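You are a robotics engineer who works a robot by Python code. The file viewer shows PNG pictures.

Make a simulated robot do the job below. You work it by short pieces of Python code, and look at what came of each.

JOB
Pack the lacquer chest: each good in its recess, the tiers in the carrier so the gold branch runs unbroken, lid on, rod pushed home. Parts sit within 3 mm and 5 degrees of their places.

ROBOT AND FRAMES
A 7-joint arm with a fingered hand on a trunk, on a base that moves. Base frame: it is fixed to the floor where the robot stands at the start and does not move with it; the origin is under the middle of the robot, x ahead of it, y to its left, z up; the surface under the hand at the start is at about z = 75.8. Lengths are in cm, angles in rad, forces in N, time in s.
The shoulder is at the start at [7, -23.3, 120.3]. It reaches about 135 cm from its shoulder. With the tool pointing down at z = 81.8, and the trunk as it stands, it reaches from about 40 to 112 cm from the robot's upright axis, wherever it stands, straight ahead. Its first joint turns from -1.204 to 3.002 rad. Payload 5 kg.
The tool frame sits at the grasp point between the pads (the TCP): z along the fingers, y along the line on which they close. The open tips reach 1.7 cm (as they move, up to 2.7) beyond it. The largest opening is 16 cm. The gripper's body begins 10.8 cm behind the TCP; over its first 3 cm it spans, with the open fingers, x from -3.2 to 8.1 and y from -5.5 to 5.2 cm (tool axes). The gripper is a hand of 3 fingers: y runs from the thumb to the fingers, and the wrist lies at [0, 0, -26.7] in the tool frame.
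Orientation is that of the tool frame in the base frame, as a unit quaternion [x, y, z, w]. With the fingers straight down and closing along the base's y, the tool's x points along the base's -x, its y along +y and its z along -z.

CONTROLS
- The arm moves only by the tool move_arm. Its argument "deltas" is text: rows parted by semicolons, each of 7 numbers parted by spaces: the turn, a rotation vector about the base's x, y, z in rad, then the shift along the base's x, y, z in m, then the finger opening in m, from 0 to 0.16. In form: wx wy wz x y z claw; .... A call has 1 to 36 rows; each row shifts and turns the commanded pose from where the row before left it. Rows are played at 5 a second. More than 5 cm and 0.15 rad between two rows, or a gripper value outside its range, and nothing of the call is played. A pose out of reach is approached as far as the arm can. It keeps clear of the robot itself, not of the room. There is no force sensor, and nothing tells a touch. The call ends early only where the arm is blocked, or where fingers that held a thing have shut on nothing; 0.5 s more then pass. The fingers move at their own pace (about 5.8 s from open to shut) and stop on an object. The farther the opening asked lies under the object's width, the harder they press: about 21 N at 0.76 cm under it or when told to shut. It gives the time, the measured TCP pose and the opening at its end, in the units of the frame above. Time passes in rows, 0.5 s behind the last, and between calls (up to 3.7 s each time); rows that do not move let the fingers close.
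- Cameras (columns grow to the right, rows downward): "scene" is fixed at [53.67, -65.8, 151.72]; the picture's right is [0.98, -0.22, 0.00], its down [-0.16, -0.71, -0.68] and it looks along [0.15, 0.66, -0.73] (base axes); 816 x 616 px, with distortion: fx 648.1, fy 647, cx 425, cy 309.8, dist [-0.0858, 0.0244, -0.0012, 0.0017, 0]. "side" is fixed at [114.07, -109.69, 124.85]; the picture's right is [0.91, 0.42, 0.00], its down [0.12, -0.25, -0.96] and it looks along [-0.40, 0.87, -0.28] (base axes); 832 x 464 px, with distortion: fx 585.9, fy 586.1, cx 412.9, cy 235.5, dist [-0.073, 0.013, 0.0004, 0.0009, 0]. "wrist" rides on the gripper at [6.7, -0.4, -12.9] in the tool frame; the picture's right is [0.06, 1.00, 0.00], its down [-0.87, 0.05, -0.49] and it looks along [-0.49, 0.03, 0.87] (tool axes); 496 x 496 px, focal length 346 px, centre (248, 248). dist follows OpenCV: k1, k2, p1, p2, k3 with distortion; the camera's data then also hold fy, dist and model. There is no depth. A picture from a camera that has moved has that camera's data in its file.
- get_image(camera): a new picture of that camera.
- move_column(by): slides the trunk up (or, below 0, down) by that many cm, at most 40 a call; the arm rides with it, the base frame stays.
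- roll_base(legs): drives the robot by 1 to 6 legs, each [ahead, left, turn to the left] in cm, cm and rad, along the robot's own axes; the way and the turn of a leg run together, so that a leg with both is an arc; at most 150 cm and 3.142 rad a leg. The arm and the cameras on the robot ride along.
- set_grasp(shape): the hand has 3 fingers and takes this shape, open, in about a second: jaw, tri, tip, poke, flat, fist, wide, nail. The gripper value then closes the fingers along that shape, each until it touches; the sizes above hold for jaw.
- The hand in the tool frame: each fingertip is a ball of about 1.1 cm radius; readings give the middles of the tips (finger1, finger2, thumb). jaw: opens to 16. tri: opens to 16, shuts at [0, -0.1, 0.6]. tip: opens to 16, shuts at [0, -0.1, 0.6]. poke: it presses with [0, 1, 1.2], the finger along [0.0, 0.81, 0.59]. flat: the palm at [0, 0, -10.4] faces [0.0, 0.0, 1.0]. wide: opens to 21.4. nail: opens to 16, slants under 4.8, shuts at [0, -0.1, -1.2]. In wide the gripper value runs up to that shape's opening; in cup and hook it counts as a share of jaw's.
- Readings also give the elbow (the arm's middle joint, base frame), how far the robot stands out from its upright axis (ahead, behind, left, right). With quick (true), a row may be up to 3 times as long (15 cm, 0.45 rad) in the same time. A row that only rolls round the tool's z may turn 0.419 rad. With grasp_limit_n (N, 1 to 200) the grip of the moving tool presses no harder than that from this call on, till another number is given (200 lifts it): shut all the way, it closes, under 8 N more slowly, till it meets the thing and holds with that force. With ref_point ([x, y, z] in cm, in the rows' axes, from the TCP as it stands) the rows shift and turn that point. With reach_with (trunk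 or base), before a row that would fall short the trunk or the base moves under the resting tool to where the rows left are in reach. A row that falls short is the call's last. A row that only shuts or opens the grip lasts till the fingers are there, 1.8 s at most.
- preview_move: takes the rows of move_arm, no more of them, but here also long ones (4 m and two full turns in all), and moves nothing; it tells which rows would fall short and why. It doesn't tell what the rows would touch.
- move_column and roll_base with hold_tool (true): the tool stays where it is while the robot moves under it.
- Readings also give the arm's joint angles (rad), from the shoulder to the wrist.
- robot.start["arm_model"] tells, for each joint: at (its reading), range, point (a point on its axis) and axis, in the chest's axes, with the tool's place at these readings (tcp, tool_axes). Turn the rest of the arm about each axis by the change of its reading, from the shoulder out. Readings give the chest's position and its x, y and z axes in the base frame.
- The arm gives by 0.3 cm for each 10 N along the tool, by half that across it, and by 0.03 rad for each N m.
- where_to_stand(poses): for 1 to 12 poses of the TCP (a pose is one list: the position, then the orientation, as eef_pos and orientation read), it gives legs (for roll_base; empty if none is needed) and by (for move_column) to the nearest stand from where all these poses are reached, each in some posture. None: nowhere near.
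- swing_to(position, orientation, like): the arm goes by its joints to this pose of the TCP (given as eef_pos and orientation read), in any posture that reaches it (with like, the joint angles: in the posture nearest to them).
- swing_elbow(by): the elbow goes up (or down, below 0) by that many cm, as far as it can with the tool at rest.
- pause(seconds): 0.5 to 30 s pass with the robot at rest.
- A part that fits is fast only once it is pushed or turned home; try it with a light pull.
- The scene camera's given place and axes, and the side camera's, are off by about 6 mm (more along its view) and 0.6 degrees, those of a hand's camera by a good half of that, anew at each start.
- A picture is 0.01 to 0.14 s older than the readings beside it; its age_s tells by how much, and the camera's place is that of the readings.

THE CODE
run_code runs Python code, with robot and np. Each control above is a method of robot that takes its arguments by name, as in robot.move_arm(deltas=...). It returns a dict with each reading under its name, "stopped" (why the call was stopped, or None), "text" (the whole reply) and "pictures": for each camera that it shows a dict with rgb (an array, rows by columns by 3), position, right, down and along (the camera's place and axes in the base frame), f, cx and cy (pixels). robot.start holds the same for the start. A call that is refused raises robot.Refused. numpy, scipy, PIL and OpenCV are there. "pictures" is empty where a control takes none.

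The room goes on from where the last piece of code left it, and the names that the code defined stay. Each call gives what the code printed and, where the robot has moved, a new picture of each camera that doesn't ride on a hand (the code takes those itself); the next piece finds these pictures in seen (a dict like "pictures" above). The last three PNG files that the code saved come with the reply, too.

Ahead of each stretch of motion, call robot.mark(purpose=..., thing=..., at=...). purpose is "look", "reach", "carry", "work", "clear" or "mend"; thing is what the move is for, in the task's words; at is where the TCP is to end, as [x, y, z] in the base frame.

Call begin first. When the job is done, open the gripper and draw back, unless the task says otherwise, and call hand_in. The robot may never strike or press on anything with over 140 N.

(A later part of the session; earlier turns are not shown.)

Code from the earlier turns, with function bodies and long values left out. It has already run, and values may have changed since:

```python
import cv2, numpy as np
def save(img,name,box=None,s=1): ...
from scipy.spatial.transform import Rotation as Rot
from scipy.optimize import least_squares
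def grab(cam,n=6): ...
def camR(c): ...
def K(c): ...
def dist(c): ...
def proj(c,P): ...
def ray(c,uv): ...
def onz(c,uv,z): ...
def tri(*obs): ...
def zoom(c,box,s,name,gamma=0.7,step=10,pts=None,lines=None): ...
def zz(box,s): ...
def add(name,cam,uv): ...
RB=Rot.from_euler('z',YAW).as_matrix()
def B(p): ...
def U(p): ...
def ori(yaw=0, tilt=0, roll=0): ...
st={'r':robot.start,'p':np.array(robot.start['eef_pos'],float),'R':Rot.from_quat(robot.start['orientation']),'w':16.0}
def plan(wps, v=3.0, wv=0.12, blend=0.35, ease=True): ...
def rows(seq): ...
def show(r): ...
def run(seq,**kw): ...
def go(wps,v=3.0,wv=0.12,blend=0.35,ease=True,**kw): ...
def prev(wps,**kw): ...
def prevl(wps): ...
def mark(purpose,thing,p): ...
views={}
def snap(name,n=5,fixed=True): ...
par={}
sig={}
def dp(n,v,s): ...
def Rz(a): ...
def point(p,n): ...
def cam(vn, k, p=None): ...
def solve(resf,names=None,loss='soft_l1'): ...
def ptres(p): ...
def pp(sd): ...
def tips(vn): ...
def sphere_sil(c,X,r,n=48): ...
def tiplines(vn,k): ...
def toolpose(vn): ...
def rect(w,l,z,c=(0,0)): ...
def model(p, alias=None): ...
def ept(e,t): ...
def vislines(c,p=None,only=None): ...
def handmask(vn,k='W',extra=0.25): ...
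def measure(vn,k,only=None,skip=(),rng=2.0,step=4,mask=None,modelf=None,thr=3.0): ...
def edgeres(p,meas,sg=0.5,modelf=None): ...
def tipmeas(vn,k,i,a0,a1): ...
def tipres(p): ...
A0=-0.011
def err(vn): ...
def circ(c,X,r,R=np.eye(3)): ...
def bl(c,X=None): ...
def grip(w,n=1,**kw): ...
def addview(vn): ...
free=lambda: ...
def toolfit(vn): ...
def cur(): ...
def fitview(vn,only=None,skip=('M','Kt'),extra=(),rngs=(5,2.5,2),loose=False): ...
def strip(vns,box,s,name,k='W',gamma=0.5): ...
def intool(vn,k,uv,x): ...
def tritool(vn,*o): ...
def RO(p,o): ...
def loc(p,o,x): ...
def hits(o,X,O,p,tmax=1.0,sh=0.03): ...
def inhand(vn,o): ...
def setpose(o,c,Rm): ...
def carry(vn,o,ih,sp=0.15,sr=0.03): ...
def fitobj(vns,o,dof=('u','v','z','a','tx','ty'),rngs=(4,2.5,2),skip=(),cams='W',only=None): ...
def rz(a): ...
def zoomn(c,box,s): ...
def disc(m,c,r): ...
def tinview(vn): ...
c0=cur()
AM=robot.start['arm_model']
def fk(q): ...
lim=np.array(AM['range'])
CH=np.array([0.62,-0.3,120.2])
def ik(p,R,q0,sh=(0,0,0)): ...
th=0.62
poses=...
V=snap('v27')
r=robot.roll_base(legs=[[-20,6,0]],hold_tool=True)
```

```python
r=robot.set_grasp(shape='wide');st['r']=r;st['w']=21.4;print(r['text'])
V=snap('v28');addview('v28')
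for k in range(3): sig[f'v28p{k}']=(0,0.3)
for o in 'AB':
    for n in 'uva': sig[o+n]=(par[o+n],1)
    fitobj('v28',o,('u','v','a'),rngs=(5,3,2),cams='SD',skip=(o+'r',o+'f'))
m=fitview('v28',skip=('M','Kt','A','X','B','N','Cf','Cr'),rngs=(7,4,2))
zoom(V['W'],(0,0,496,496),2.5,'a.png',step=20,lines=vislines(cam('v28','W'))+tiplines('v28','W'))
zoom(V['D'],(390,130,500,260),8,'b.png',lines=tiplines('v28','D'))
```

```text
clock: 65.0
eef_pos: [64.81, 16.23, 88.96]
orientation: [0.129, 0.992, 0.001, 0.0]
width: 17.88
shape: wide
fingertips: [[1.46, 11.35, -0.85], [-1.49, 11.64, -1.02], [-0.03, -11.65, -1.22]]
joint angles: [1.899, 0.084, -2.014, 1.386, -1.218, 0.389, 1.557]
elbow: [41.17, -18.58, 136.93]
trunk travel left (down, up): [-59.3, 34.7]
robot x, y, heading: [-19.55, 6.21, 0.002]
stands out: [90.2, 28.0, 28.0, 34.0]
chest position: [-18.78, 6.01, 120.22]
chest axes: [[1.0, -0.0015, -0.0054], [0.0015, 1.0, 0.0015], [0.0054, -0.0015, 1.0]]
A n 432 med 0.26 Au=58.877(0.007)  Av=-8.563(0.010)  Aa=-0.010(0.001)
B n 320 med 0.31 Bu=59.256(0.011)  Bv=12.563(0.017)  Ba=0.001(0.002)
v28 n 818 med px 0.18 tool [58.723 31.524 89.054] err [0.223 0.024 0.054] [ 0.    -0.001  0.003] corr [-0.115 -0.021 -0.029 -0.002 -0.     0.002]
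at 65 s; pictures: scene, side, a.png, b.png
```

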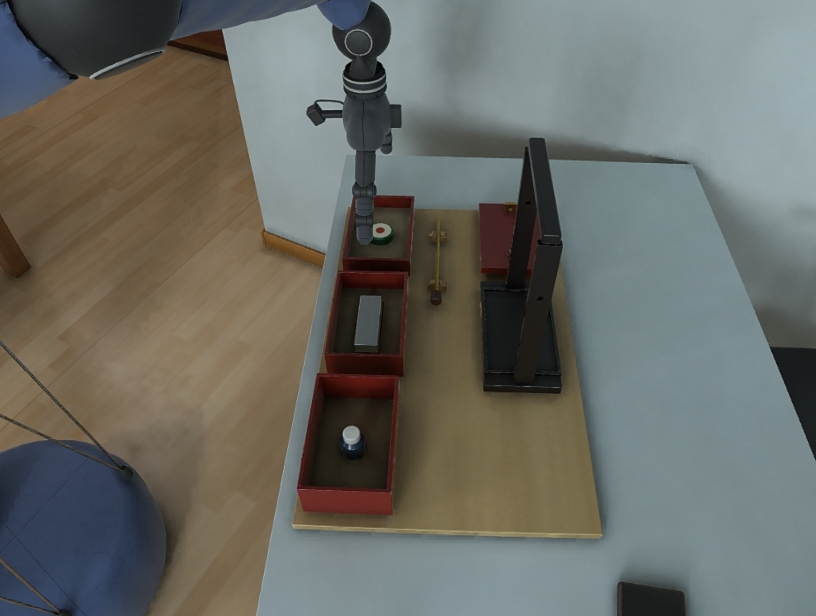

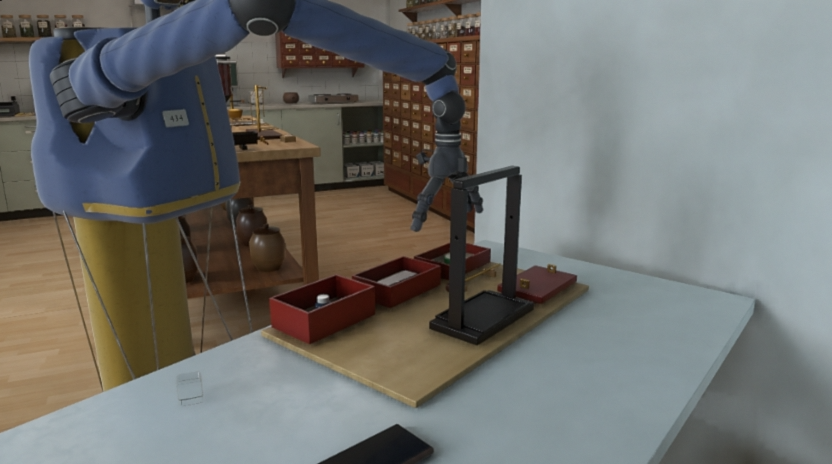

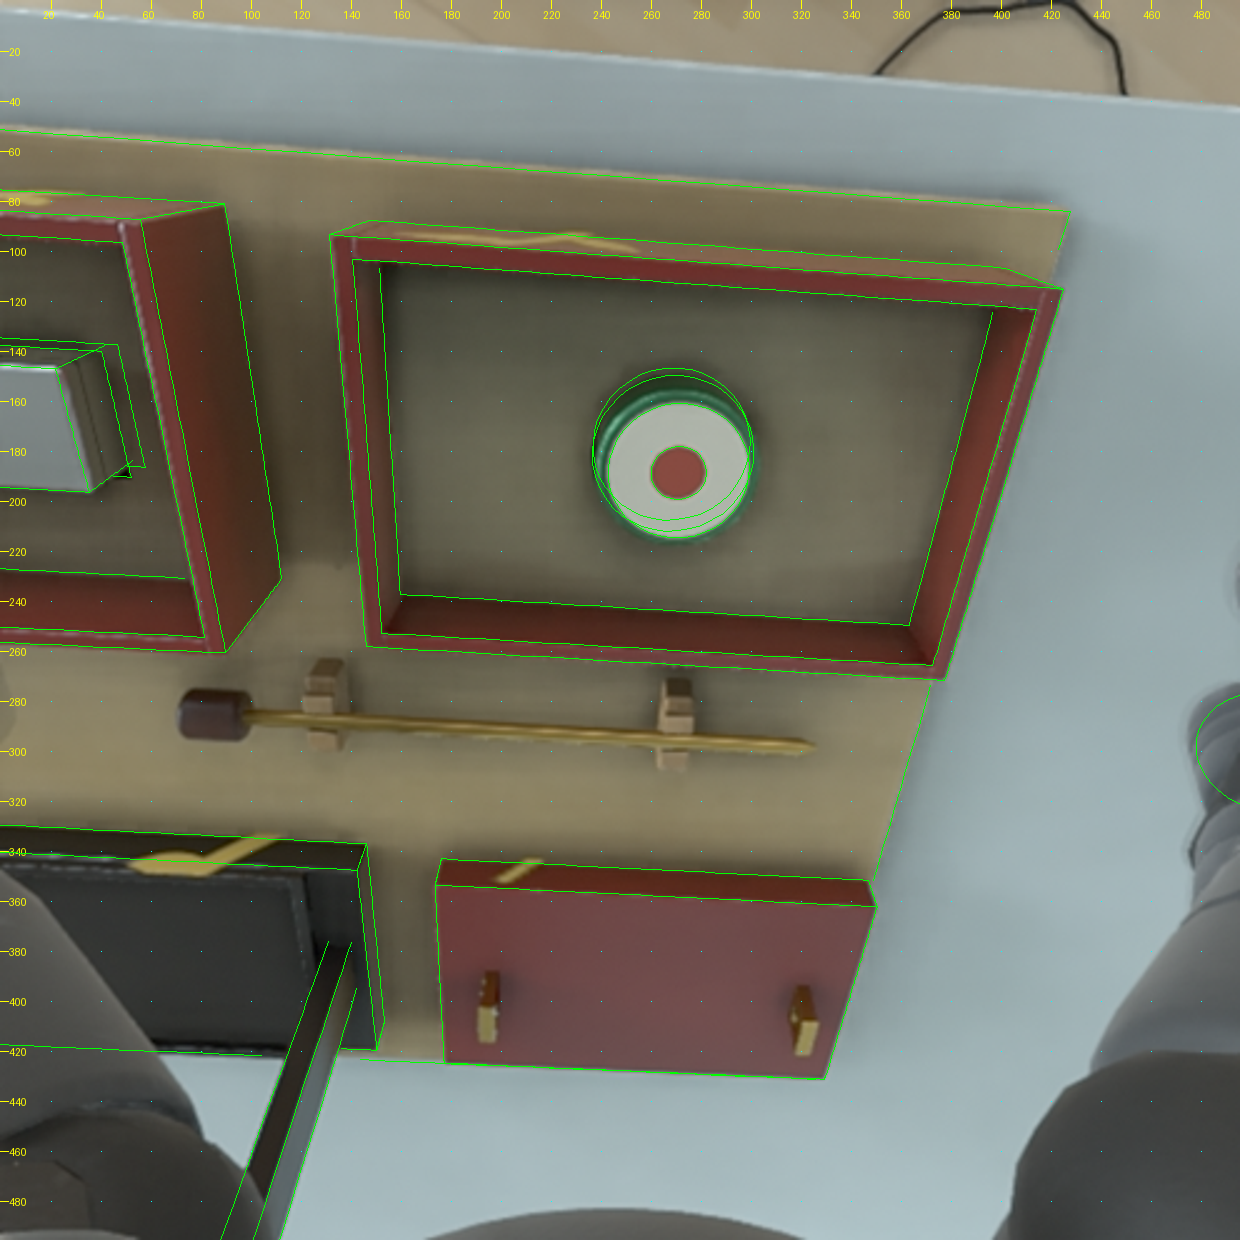

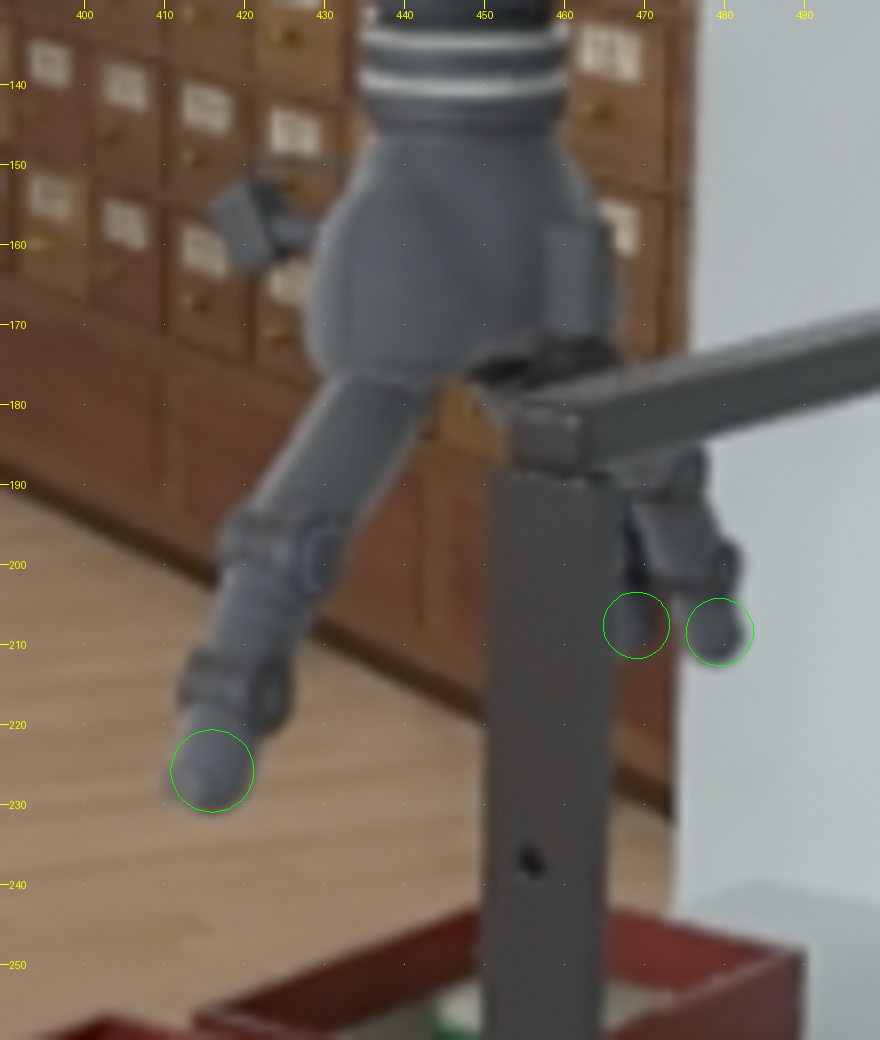

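```python
st['p']=st['p']+B([0.2,0,0])
TH=0.6
def Rm(R): return RB.T@R.as_matrix()
Rg=ori(0,TH);g=loc(par,'B',[-3.85,0,par['foot']+par['Bh']-1.4]);print(g)
go([(g-Rm(Rg)[:,2]*5.5,Rg,18.3)],v=2.5,wv=0.1)
V=snap('v29');addview('v29');m=fitview('v29',skip=('M','Kt','X','N','Cf','Cr','Br','Bf','Ar','Af'))
zoom(V['W'],(0,0,496,496),2.5,'a.png',step=20,lines=vislines(cam('v29','W'))+tiplines('v29','W'))
zoom(V['D'],(290,170,430,300),8,'b.png',lines=tiplines('v29','D'))
zoom(V['S'],(200,170,420,390),5,'c.png',lines=tiplines('v29','S'))
```

```text
[55.406 12.56  80.614]
t 67.8 stopped None uvz [52.403 12.836 85.3  ] cmd [52.301 12.56  85.153] rot err [ 0.006 -0.003  0.006] w 18.24 
 tips [[1.56, 10.05, 0.0], [-1.51, 10.22, -0.08], [-0.1, -10.17, -0.15]] q [1.991, 0.272, -2.182, 2.145, -1.223, -0.452, 2.068] elbow [38.56, -29.21, 140.62]
v29 n 934 med px 0.28 tool [52.254 12.741 85.304] err [-0.046  0.181  0.151] [ 0.007 -0.002  0.007] corr [-0.062  0.003  0.046 -0.001 -0.002 -0.002]
at 68 s; pictures: scene, side, a.png, b.png, c.png
```

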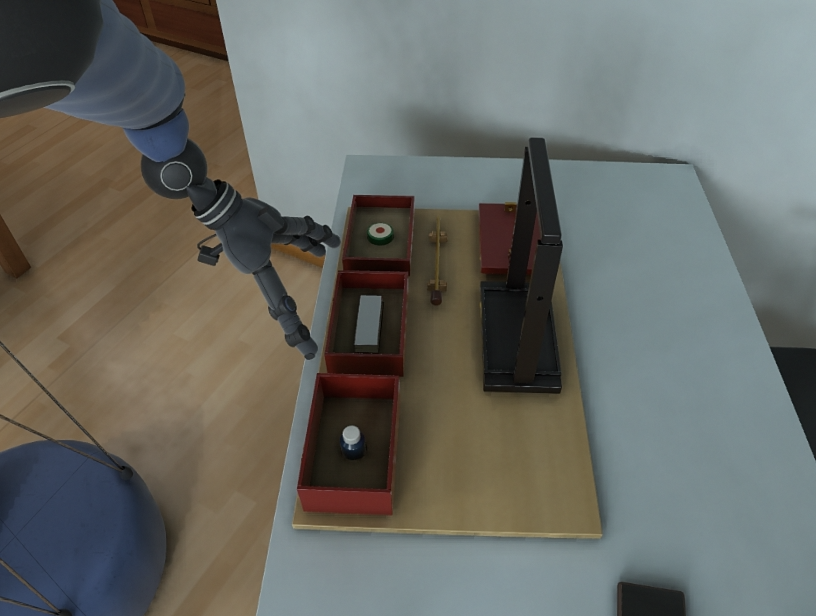

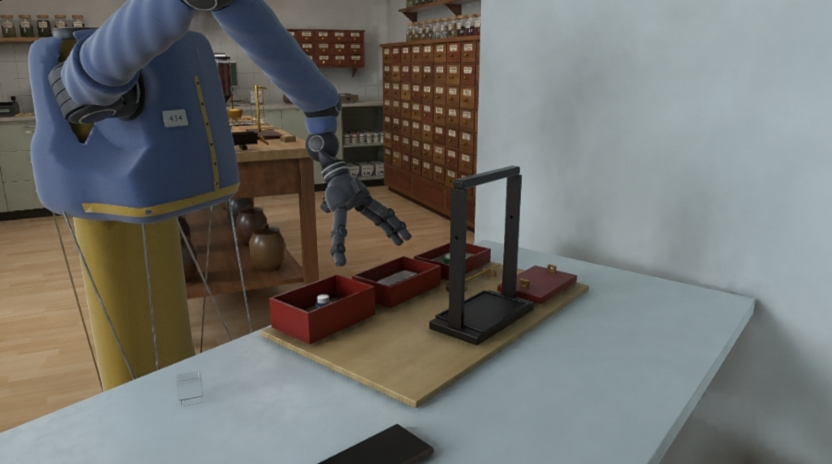

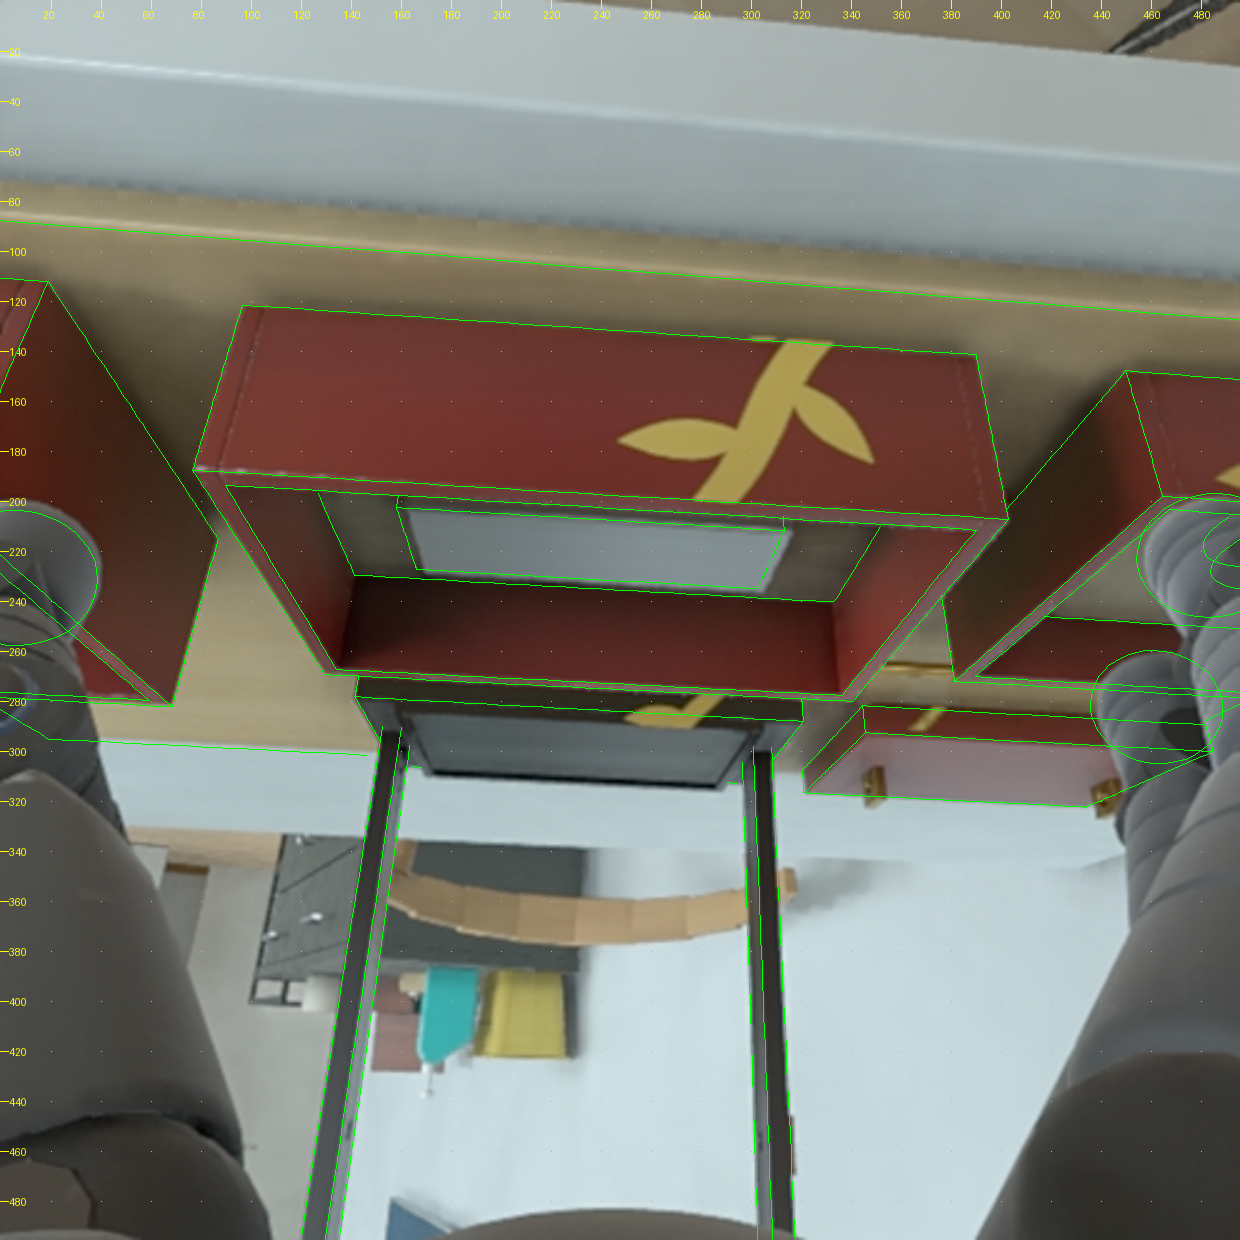

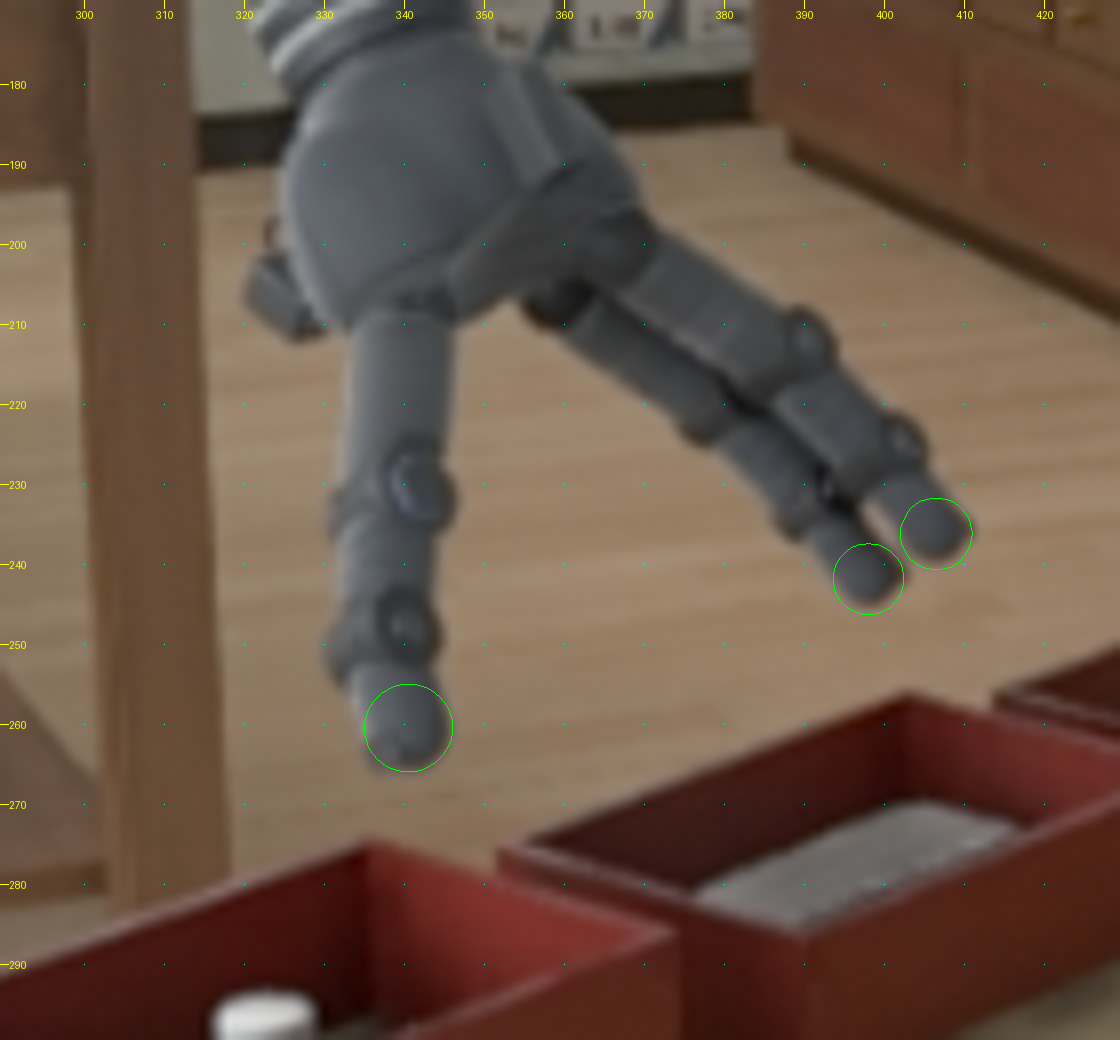

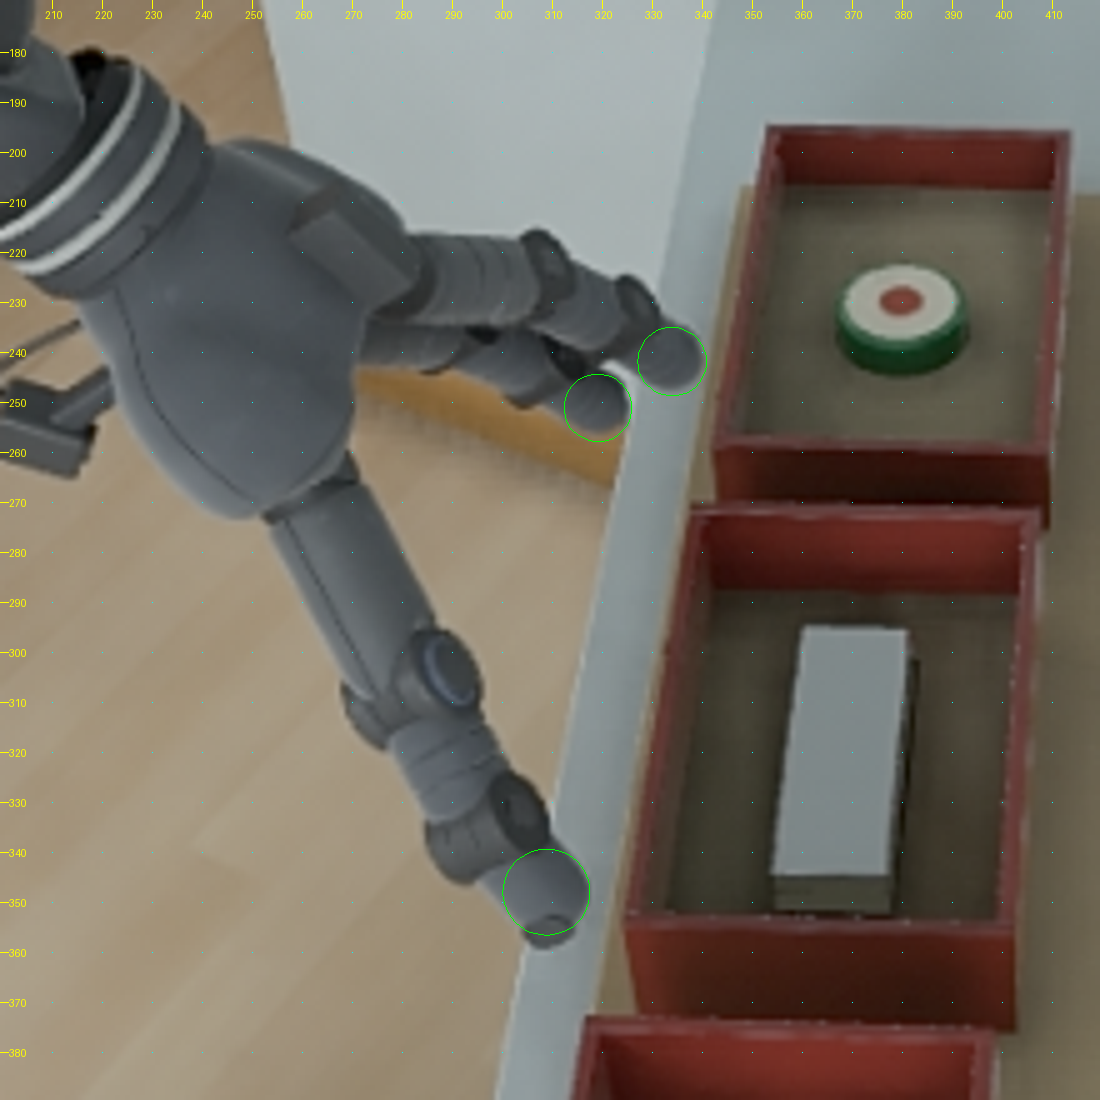

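```python
print(tritool('v29',('S',(303.5,330.5)),('D',(340.3,247.5))),tritool('v29',('S',(326.5,230)),('D',(402.5,224.5))))
def onfront(vn,o,uv):
    c=cam(vn,'W');R=RO(par,o);a=(c['position']-loc(par,o,[0,0,0]))@R;d=ray(c,uv)@R;return a+d*(-par['TW']/2-a[0])/d[0]
for n,a in {'K top':('v15','K',(296,407)),'B bot':('v29','B',(323,136.5)),'B top':('v29','B',(285.5,199.5)),'A bot':('v1','A',(77,161.5)),'A top':('v1','A',(12,171)),'C bot':('v1','C',(365,203.5)),'C top':('v1','C',(360,212.5)),'L bot':('v23','L',(187,398))}.items(): print(n,onfront(*a))
```

```text
(array([-1.236, -9.508, -2.581]), [array([-0.4,  0.7]), array([ 0.4, -0.3])]) (array([-2.493,  9.707, -2.756]), [array([ 0. , -0.1]), array([-0.,  0.])])
K top [-5.457  4.684  2.047]
B bot [-5.457  4.502  0.339]
B top [-5.457  2.226  4.882]
A bot [-5.457  1.611 -0.037]
A top [-5.457 -2.753  5.997]
C bot [-5.457 -2.932  0.261]
C top [-5.457 -4.658  3.782]
L bot [-5.457 -4.959  0.245]
at 68 s; pictures: none, as the robot has not moved
```

```python
TH=0.65
def rv(a): return Rot.from_rotvec(B(a))
def gpose(o,u=-3.9,d=1.5,th=TH):
    Rg=ori(0,th);Rg=rz(par[o+'a'])*Rg;g=loc(par,o,[u,0,par['foot']+par[o+'h']-d]);return g-Rm(Rg)[:,2]*0.42,Rg
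g,Rg=gpose('B');e=np.array([-0.04,0.14,0.1]);Rc=rv([-0.006,0.002,-0.006])
go([(g-e,Rc*Rg,18.0)],v=1.5)
SK=('M','Kt','X','N','Cf','Cr','Br','Bf','Ar','Af')
V=snap('v30');addview('v30');m=fitview('v30',skip=SK)
def tipsin(vn,o):
    p,R=toolfit(vn);T=p+np.array(views[vn]['r']['fingertips'])@R.T;return (T-loc(par,o,[0,0,par['foot']+par[o+'h']]))@RO(par,o)
print(g,tipsin('v30','B'))
zoom(V['W'],(0,0,496,496),2.5,'a.png',step=20,lines=vislines(cam('v30','W'))+tiplines('v30','W'))
```

```text
t 69.4 stopped None uvz [55.364 12.668 80.71 ] cmd [55.142 12.42  80.748] rot err [0.002 0.003 0.   ] w 17.8 
 tips [[1.46, 10.1, 0.06], [-1.44, 9.87, -0.02], [0.08, -10.16, -0.15]] q [1.915, 0.257, -2.225, 2.072, -1.208, -0.548, 2.039] elbow [40.08, -28.59, 136.7]
v30 n 689 med px 0.28 tool [55.092 12.622 80.757] err [-0.05   0.202  0.009] [-0.002  0.003 -0.001] corr [-0.002  0.114 -0.048 -0.     0.002  0.002]
[55.102 12.56  80.848] [[ -5.229  10.161  -2.264]
 [ -2.961   9.931  -0.455]
 [ -4.384 -10.096  -1.103]]
at 69 s; pictures: scene, side, a.png
```

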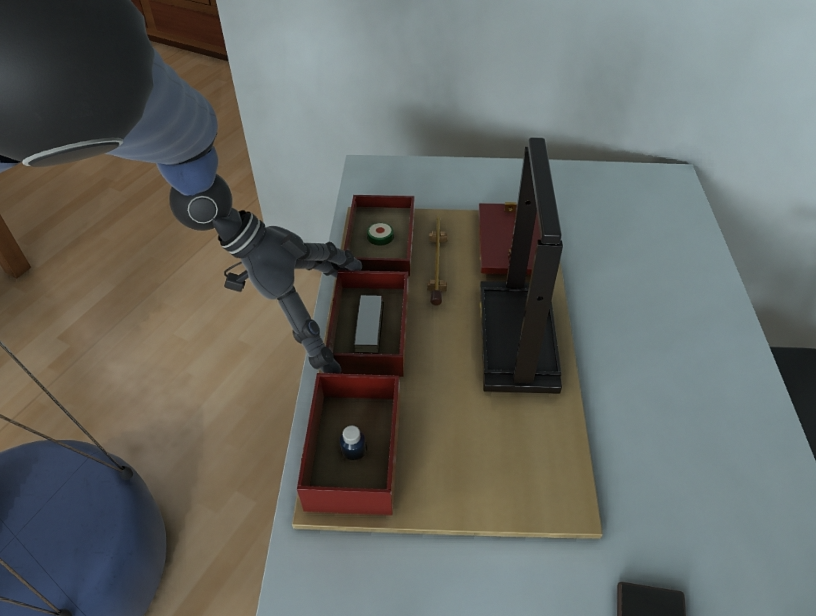

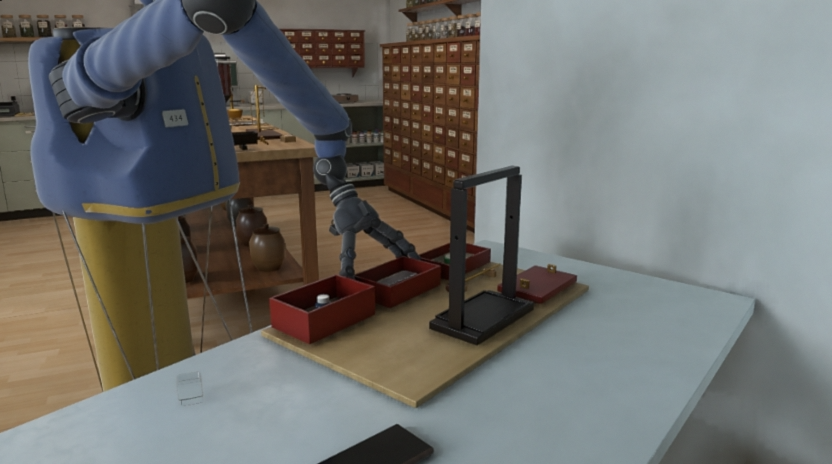

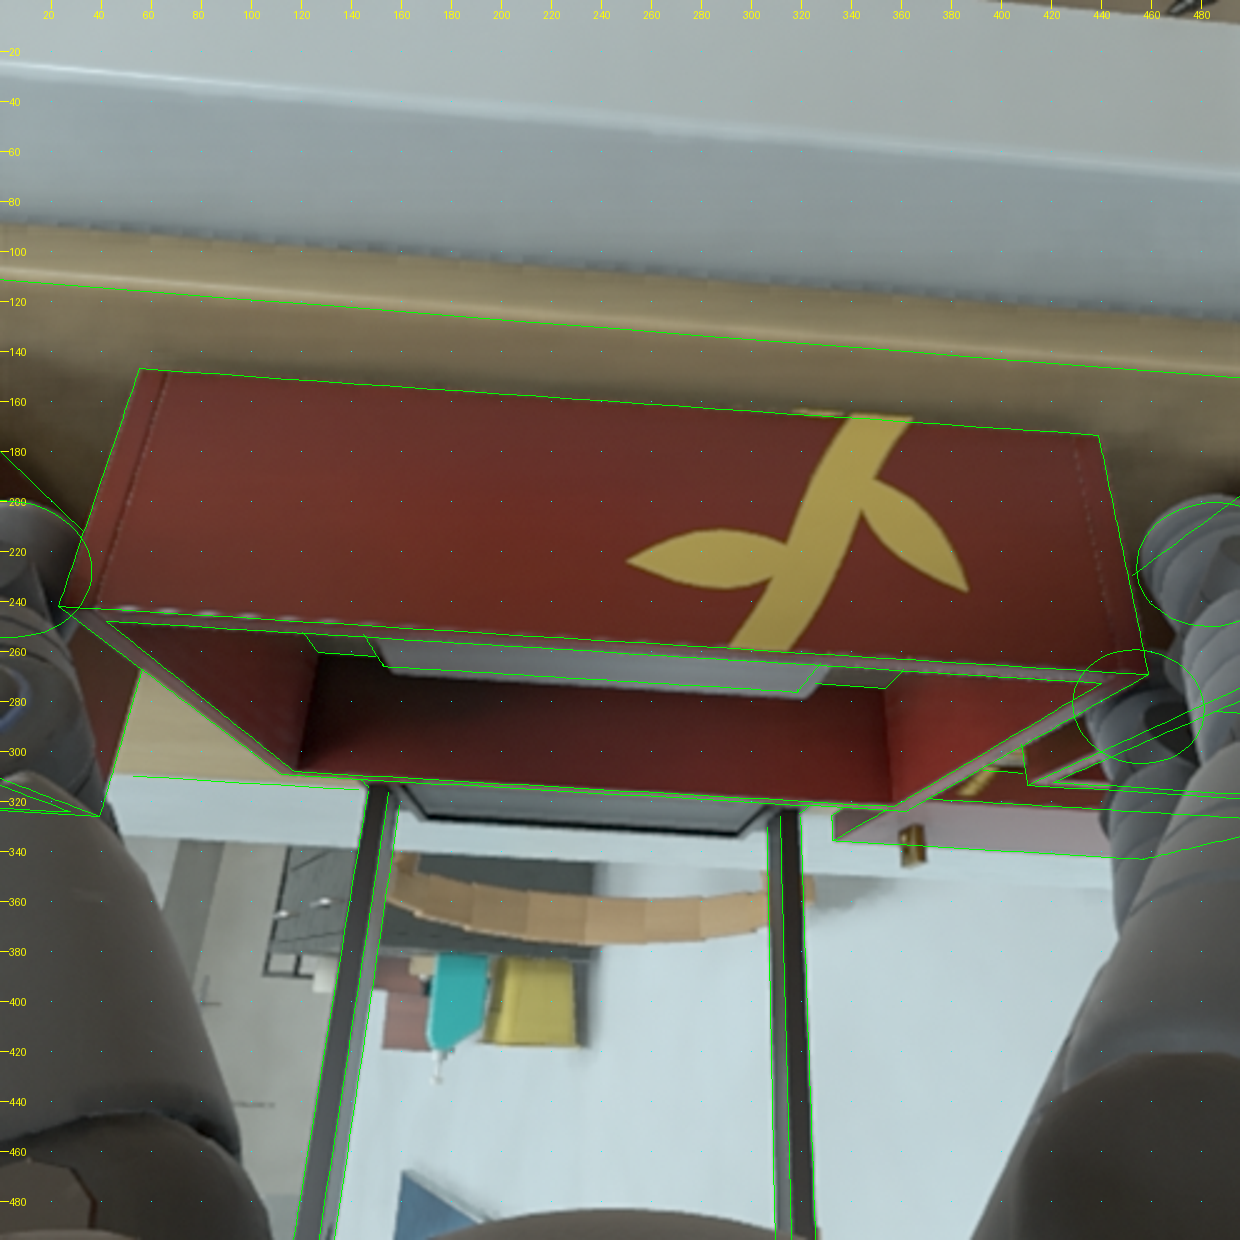

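```python
r=grip(0,1,grasp_limit_n=22)
V=snap('v31');addview('v31');m=fitview('v31',skip=SK+('B',));fitobj('v31','B',('u','v','a'),skip=SK)
print(tipsin('v31','B'));ihB=inhand('v31','B')
zoom(V['W'],(0,100,496,400),3,'a.png',step=20,lines=vislines(cam('v31','W'))+tiplines('v31','W'))
```

```text
t 70.7 stopped None uvz [55.253 12.66  80.8  ] cmd [55.142 12.42  80.748] rot err [-0.002  0.005  0.003] w 16.88 
 tips [[1.52, 9.49, 0.43], [-1.51, 9.65, 0.43], [0.02, -9.48, 0.16]] q [1.916, 0.257, -2.225, 2.072, -1.21, -0.545, 2.035] elbow [39.99, -28.85, 136.48]
v31 n 277 med px 0.25 tool [55.066 12.357 81.033] err [-0.076 -0.063  0.285] [-0.006  0.011  0.009] corr [ 0.002 -0.194  0.285 -0.008 -0.004  0.004]
B n 350 med 0.73 Bu=59.579(0.007)  Bv=12.234(0.007)  Ba=0.000(0.002)
[[-5.516  9.595 -2.343]
 [-3.081  9.786 -0.542]
 [-4.397 -9.356 -1.01 ]]
at 71 s; pictures: scene, side, a.png
```

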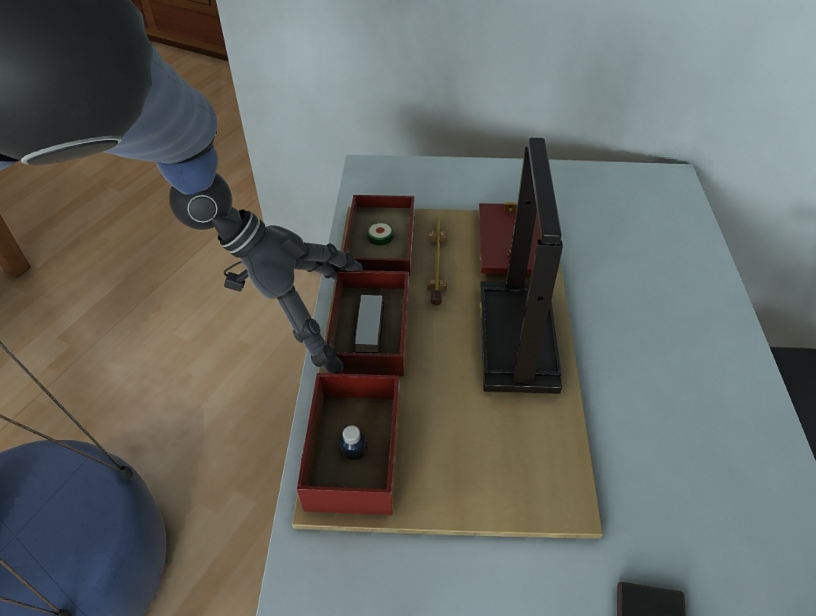

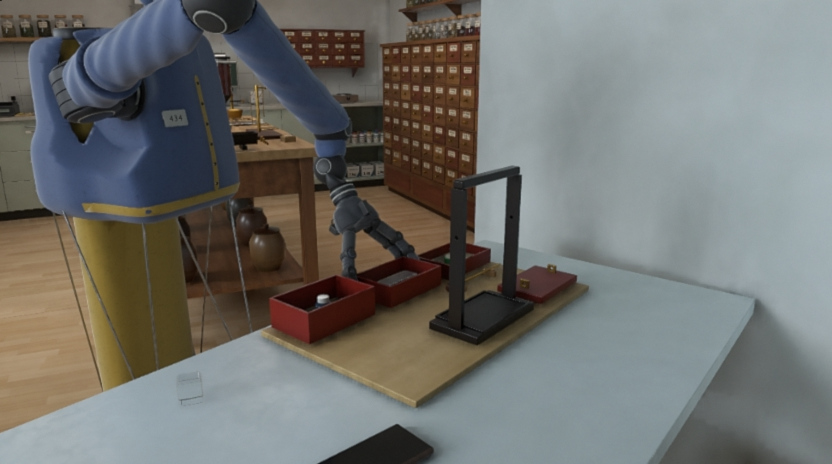

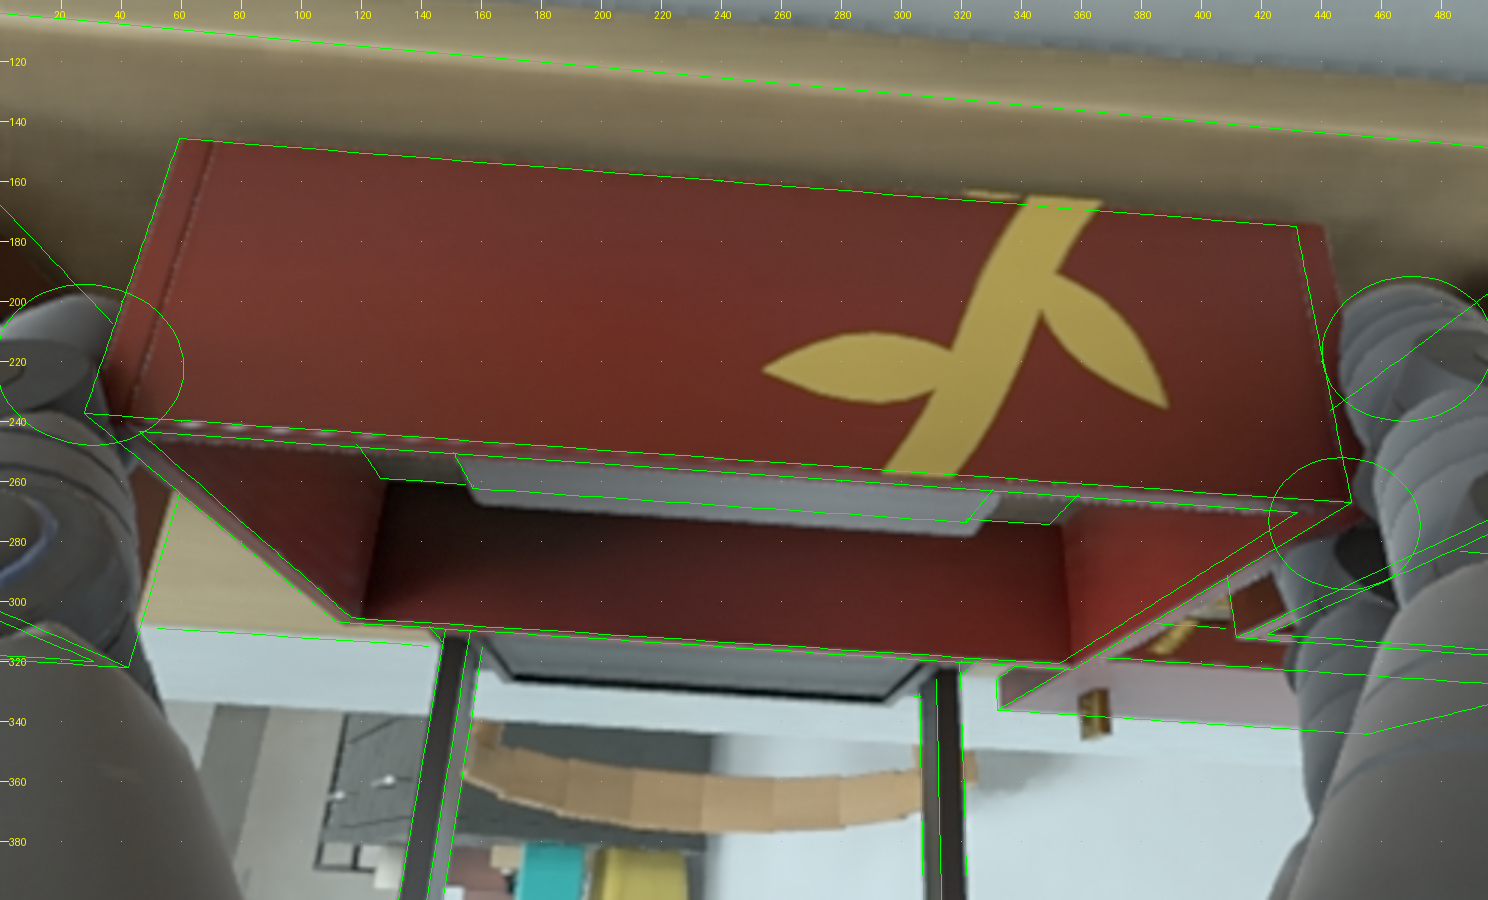

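```python
def rob(r): return np.sign(r)*np.sqrt(np.log1p(r*r))
def fitview(vn,only=None,skip=SK,rngs=(4,2.5,2),wt=0.4):
    names=[f'{vn}{a}{k}' for a in 'pr' for k in range(3)]
    for n in names: par[n]=0.0
    for rng in rngs:
        m={(vn,'W'):measure(vn,'W',only=only,skip=skip,rng=rng)}
        sd,s=solve(lambda p:wt*(rng/2)*rob(edgeres(p,m,0.35*rng)),names,loss='linear')
    p,R=toolfit(vn);cp,cR=views[vn]['cmd']
    print(vn,'n',len(s.fun),'med px %.2f'%(np.median(abs(edgeres(par,m)))*.5),'tool',p,'err',p-U(cp),Rot.from_matrix(R@(RB.T@cR.as_matrix()).T).as_rotvec(),'corr',np.array([par[n] for n in names]))
    return m
def fitobj(vns,o,dof=('u','v','z','a','tx','ty'),rngs=(5,3,2),skip=SK,cams='W',only=None,wt=0.6):
    if isinstance(vns,str): vns=[vns]
    for rng in rngs:
        m={(vn,k):measure(vn,k,only=only or [o],skip=skip,rng=rng if k=='W' else max(1.25,rng/2),mask=handmask(vn,k,0.0)) for vn in vns for k in cams}
        sd,s=solve(lambda p:wt*(rng/2)*rob(edgeres(p,m,0.35*rng)),[o+n for n in dof],loss='linear')
    print(o,'n',len(s.fun),'med %.2f'%(np.median(abs(edgeres(par,m)))*.5),end=' ');pp(sd);return m
par['Xz']=-50;par['Nh']=-50   # goods are no longer needed in the model
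setpose('B',[59.256,12.66,par['z0']],Rz(0.001))
m=fitview('v31',skip=SK+('B',));carry('v31','B',inhand('v31','B'));fitobj('v31','B')
print(tipsin('v31','B'));ihB=inhand('v31','B')
zoom(V['W'],(0,100,496,400),3,'a.png',step=20,lines=vislines(cam('v31','W'),only='ABCKPL'))
```

```text
v31 n 272 med px 0.17 tool [55.095 12.506 80.789] err [-0.047  0.087  0.04 ] [-0.003  0.004  0.005] corr [ 0.036  0.003 -0.05  -0.002 -0.001  0.   ]
B n 415 med 0.34 Bu=59.309(0.015)  Bv=12.578(0.011)  Bz=-0.075(0.006)  Ba=0.000(0.003)  Btx=0.002(0.001)  Bty=0.003(0.001)
[[-5.173  9.412 -2.532]
 [-2.755  9.592 -0.708]
 [-4.152 -9.544 -1.193]]
at 71 s; pictures: a.png
```

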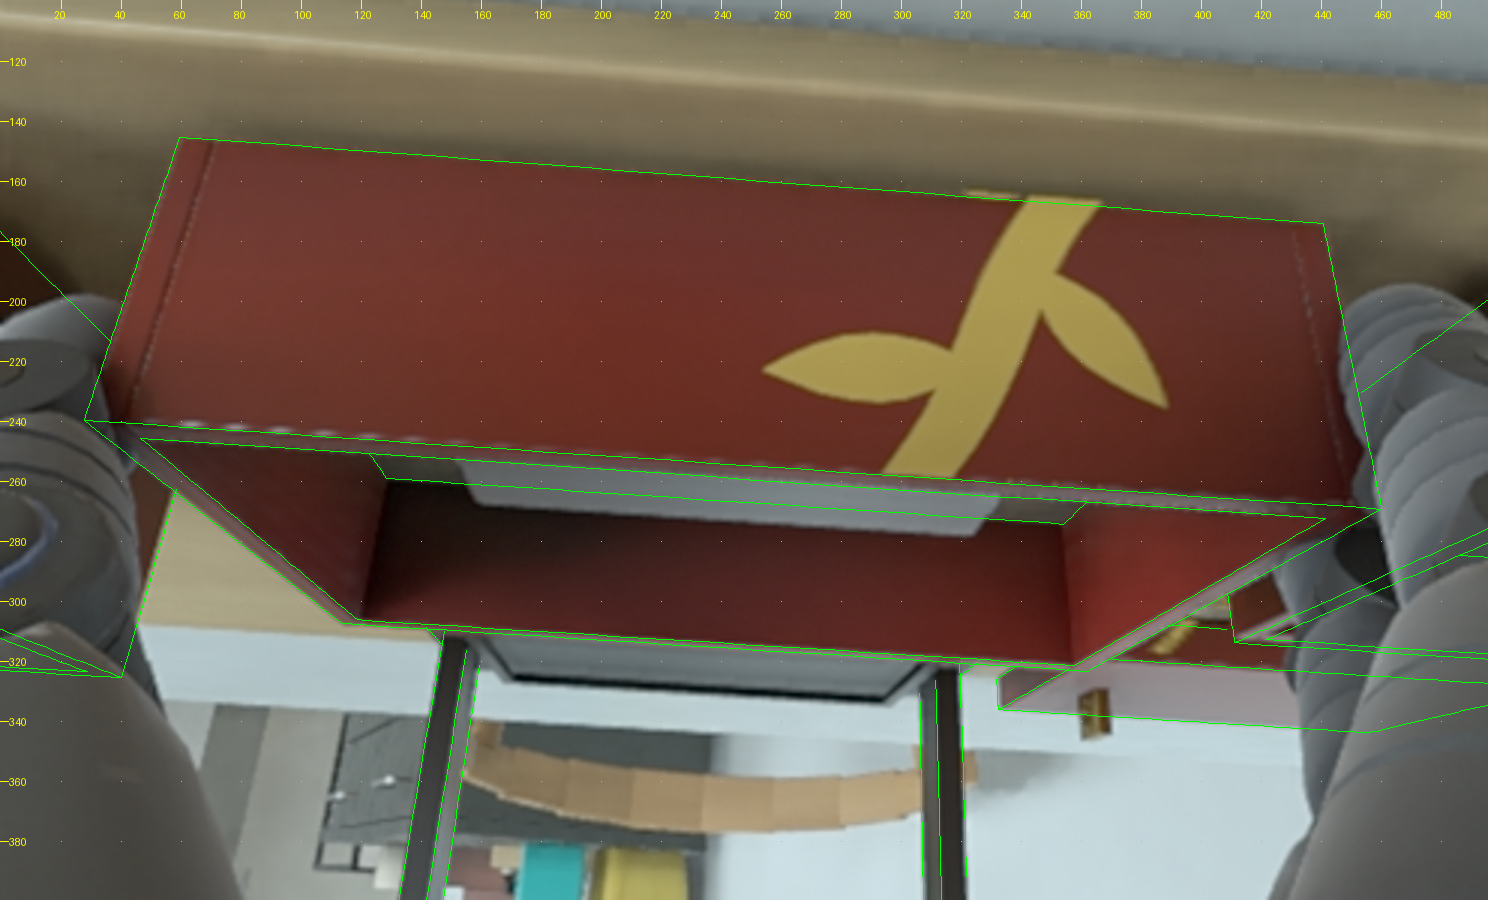

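```python
def tierview(vn,o,ih,rngs=(6,3,2),cams='W',skip=()):
    V=snap(vn);addview(vn);carry(vn,o,ih);m=fitview(vn,skip=SK+(o,)+skip);carry(vn,o,ih,0.3,0.05)
    print('rigid',*[f'{n}={par[o+n]:.3f}' for n in('u','v','z','a','tx','ty')]);fitobj(vn,o,rngs=rngs,cams=cams);return V
mark('carry','bottom tier (with the box)',(77.6,12.2,82.4))
go([(cur()+[0.5,0,5],None,0)],v=1.5)
V=tierview('v32','B',ihB)
zoom(V['W'],(0,100,496,400),3,'a.png',step=20,lines=vislines(cam('v32','W'),only='ABCKPL'))
zoom(V['D'],(320,200,470,320),7,'b.png',lines=vislines(cam('v32','D'),only='B'))
```

```text
clock: 72.3
eef_pos: [57.06, -1.65, 85.94]
orientation: [0.117, 0.94, -0.042, 0.317]
width: 13.74
shape: wide
fingertips: [[1.54, 7.89, 0.72], [-1.5, 7.99, 0.69], [0.06, -7.98, 0.66]]
joint angles: [1.983, 0.281, -2.19, 2.098, -1.232, -0.485, 2.026]
elbow: [38.16, -29.89, 140.3]
joints allow a turn about the tool's z of: [1.047, -5.061]
trunk travel left (down, up): [-59.4, 34.6]
robot x, y, heading: [-19.55, 6.21, 0.002]
stands out: [81.9, 28.0, 28.0, 45.3]
chest position: [-19.03, 5.79, 120.18]
chest axes: [[1.0, -0.0015, -0.0046], [0.0015, 1.0, 0.0025], [0.0046, -0.0025, 1.0]]
stopped in row 6: the held thing left the tool; the commanded pose is now the measured one
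t 72.3 stopped stopped in row 6: the held thing left the tool; the commanded pose is now the measured one uvz [55.719 12.407 85.94 ] cmd [55.642 12.42  85.748] rot err [ 0.001 -0.003  0.004] w 13.74 
 tips [[1.54, 7.89, 0.72], [-1.5, 7.99, 0.69], [0.06, -7.98, 0.66]] q [1.983, 0.281, -2.19, 2.098, -1.232, -0.485, 2.026] elbow [38.16, -29.89, 140.3]
v32 n 303 med px 0.17 tool [55.648 12.429 85.831] err [0.006 0.009 0.082] [ 0.002 -0.002  0.004] corr [-0.042  0.018 -0.025 -0.    -0.    -0.001]
rigid u=59.886 v=12.518 z=4.994 a=-0.001 tx=0.008 ty=-0.003
B n 199 med 0.85 Bu=59.202(0.050)  Bv=12.400(0.043)  Bz=5.383(0.017)  Ba=-0.015(0.007)  Btx=-0.006(0.003)  Bty=-0.018(0.002)
at 73 s; pictures: scene, side, a.png, b.png
```

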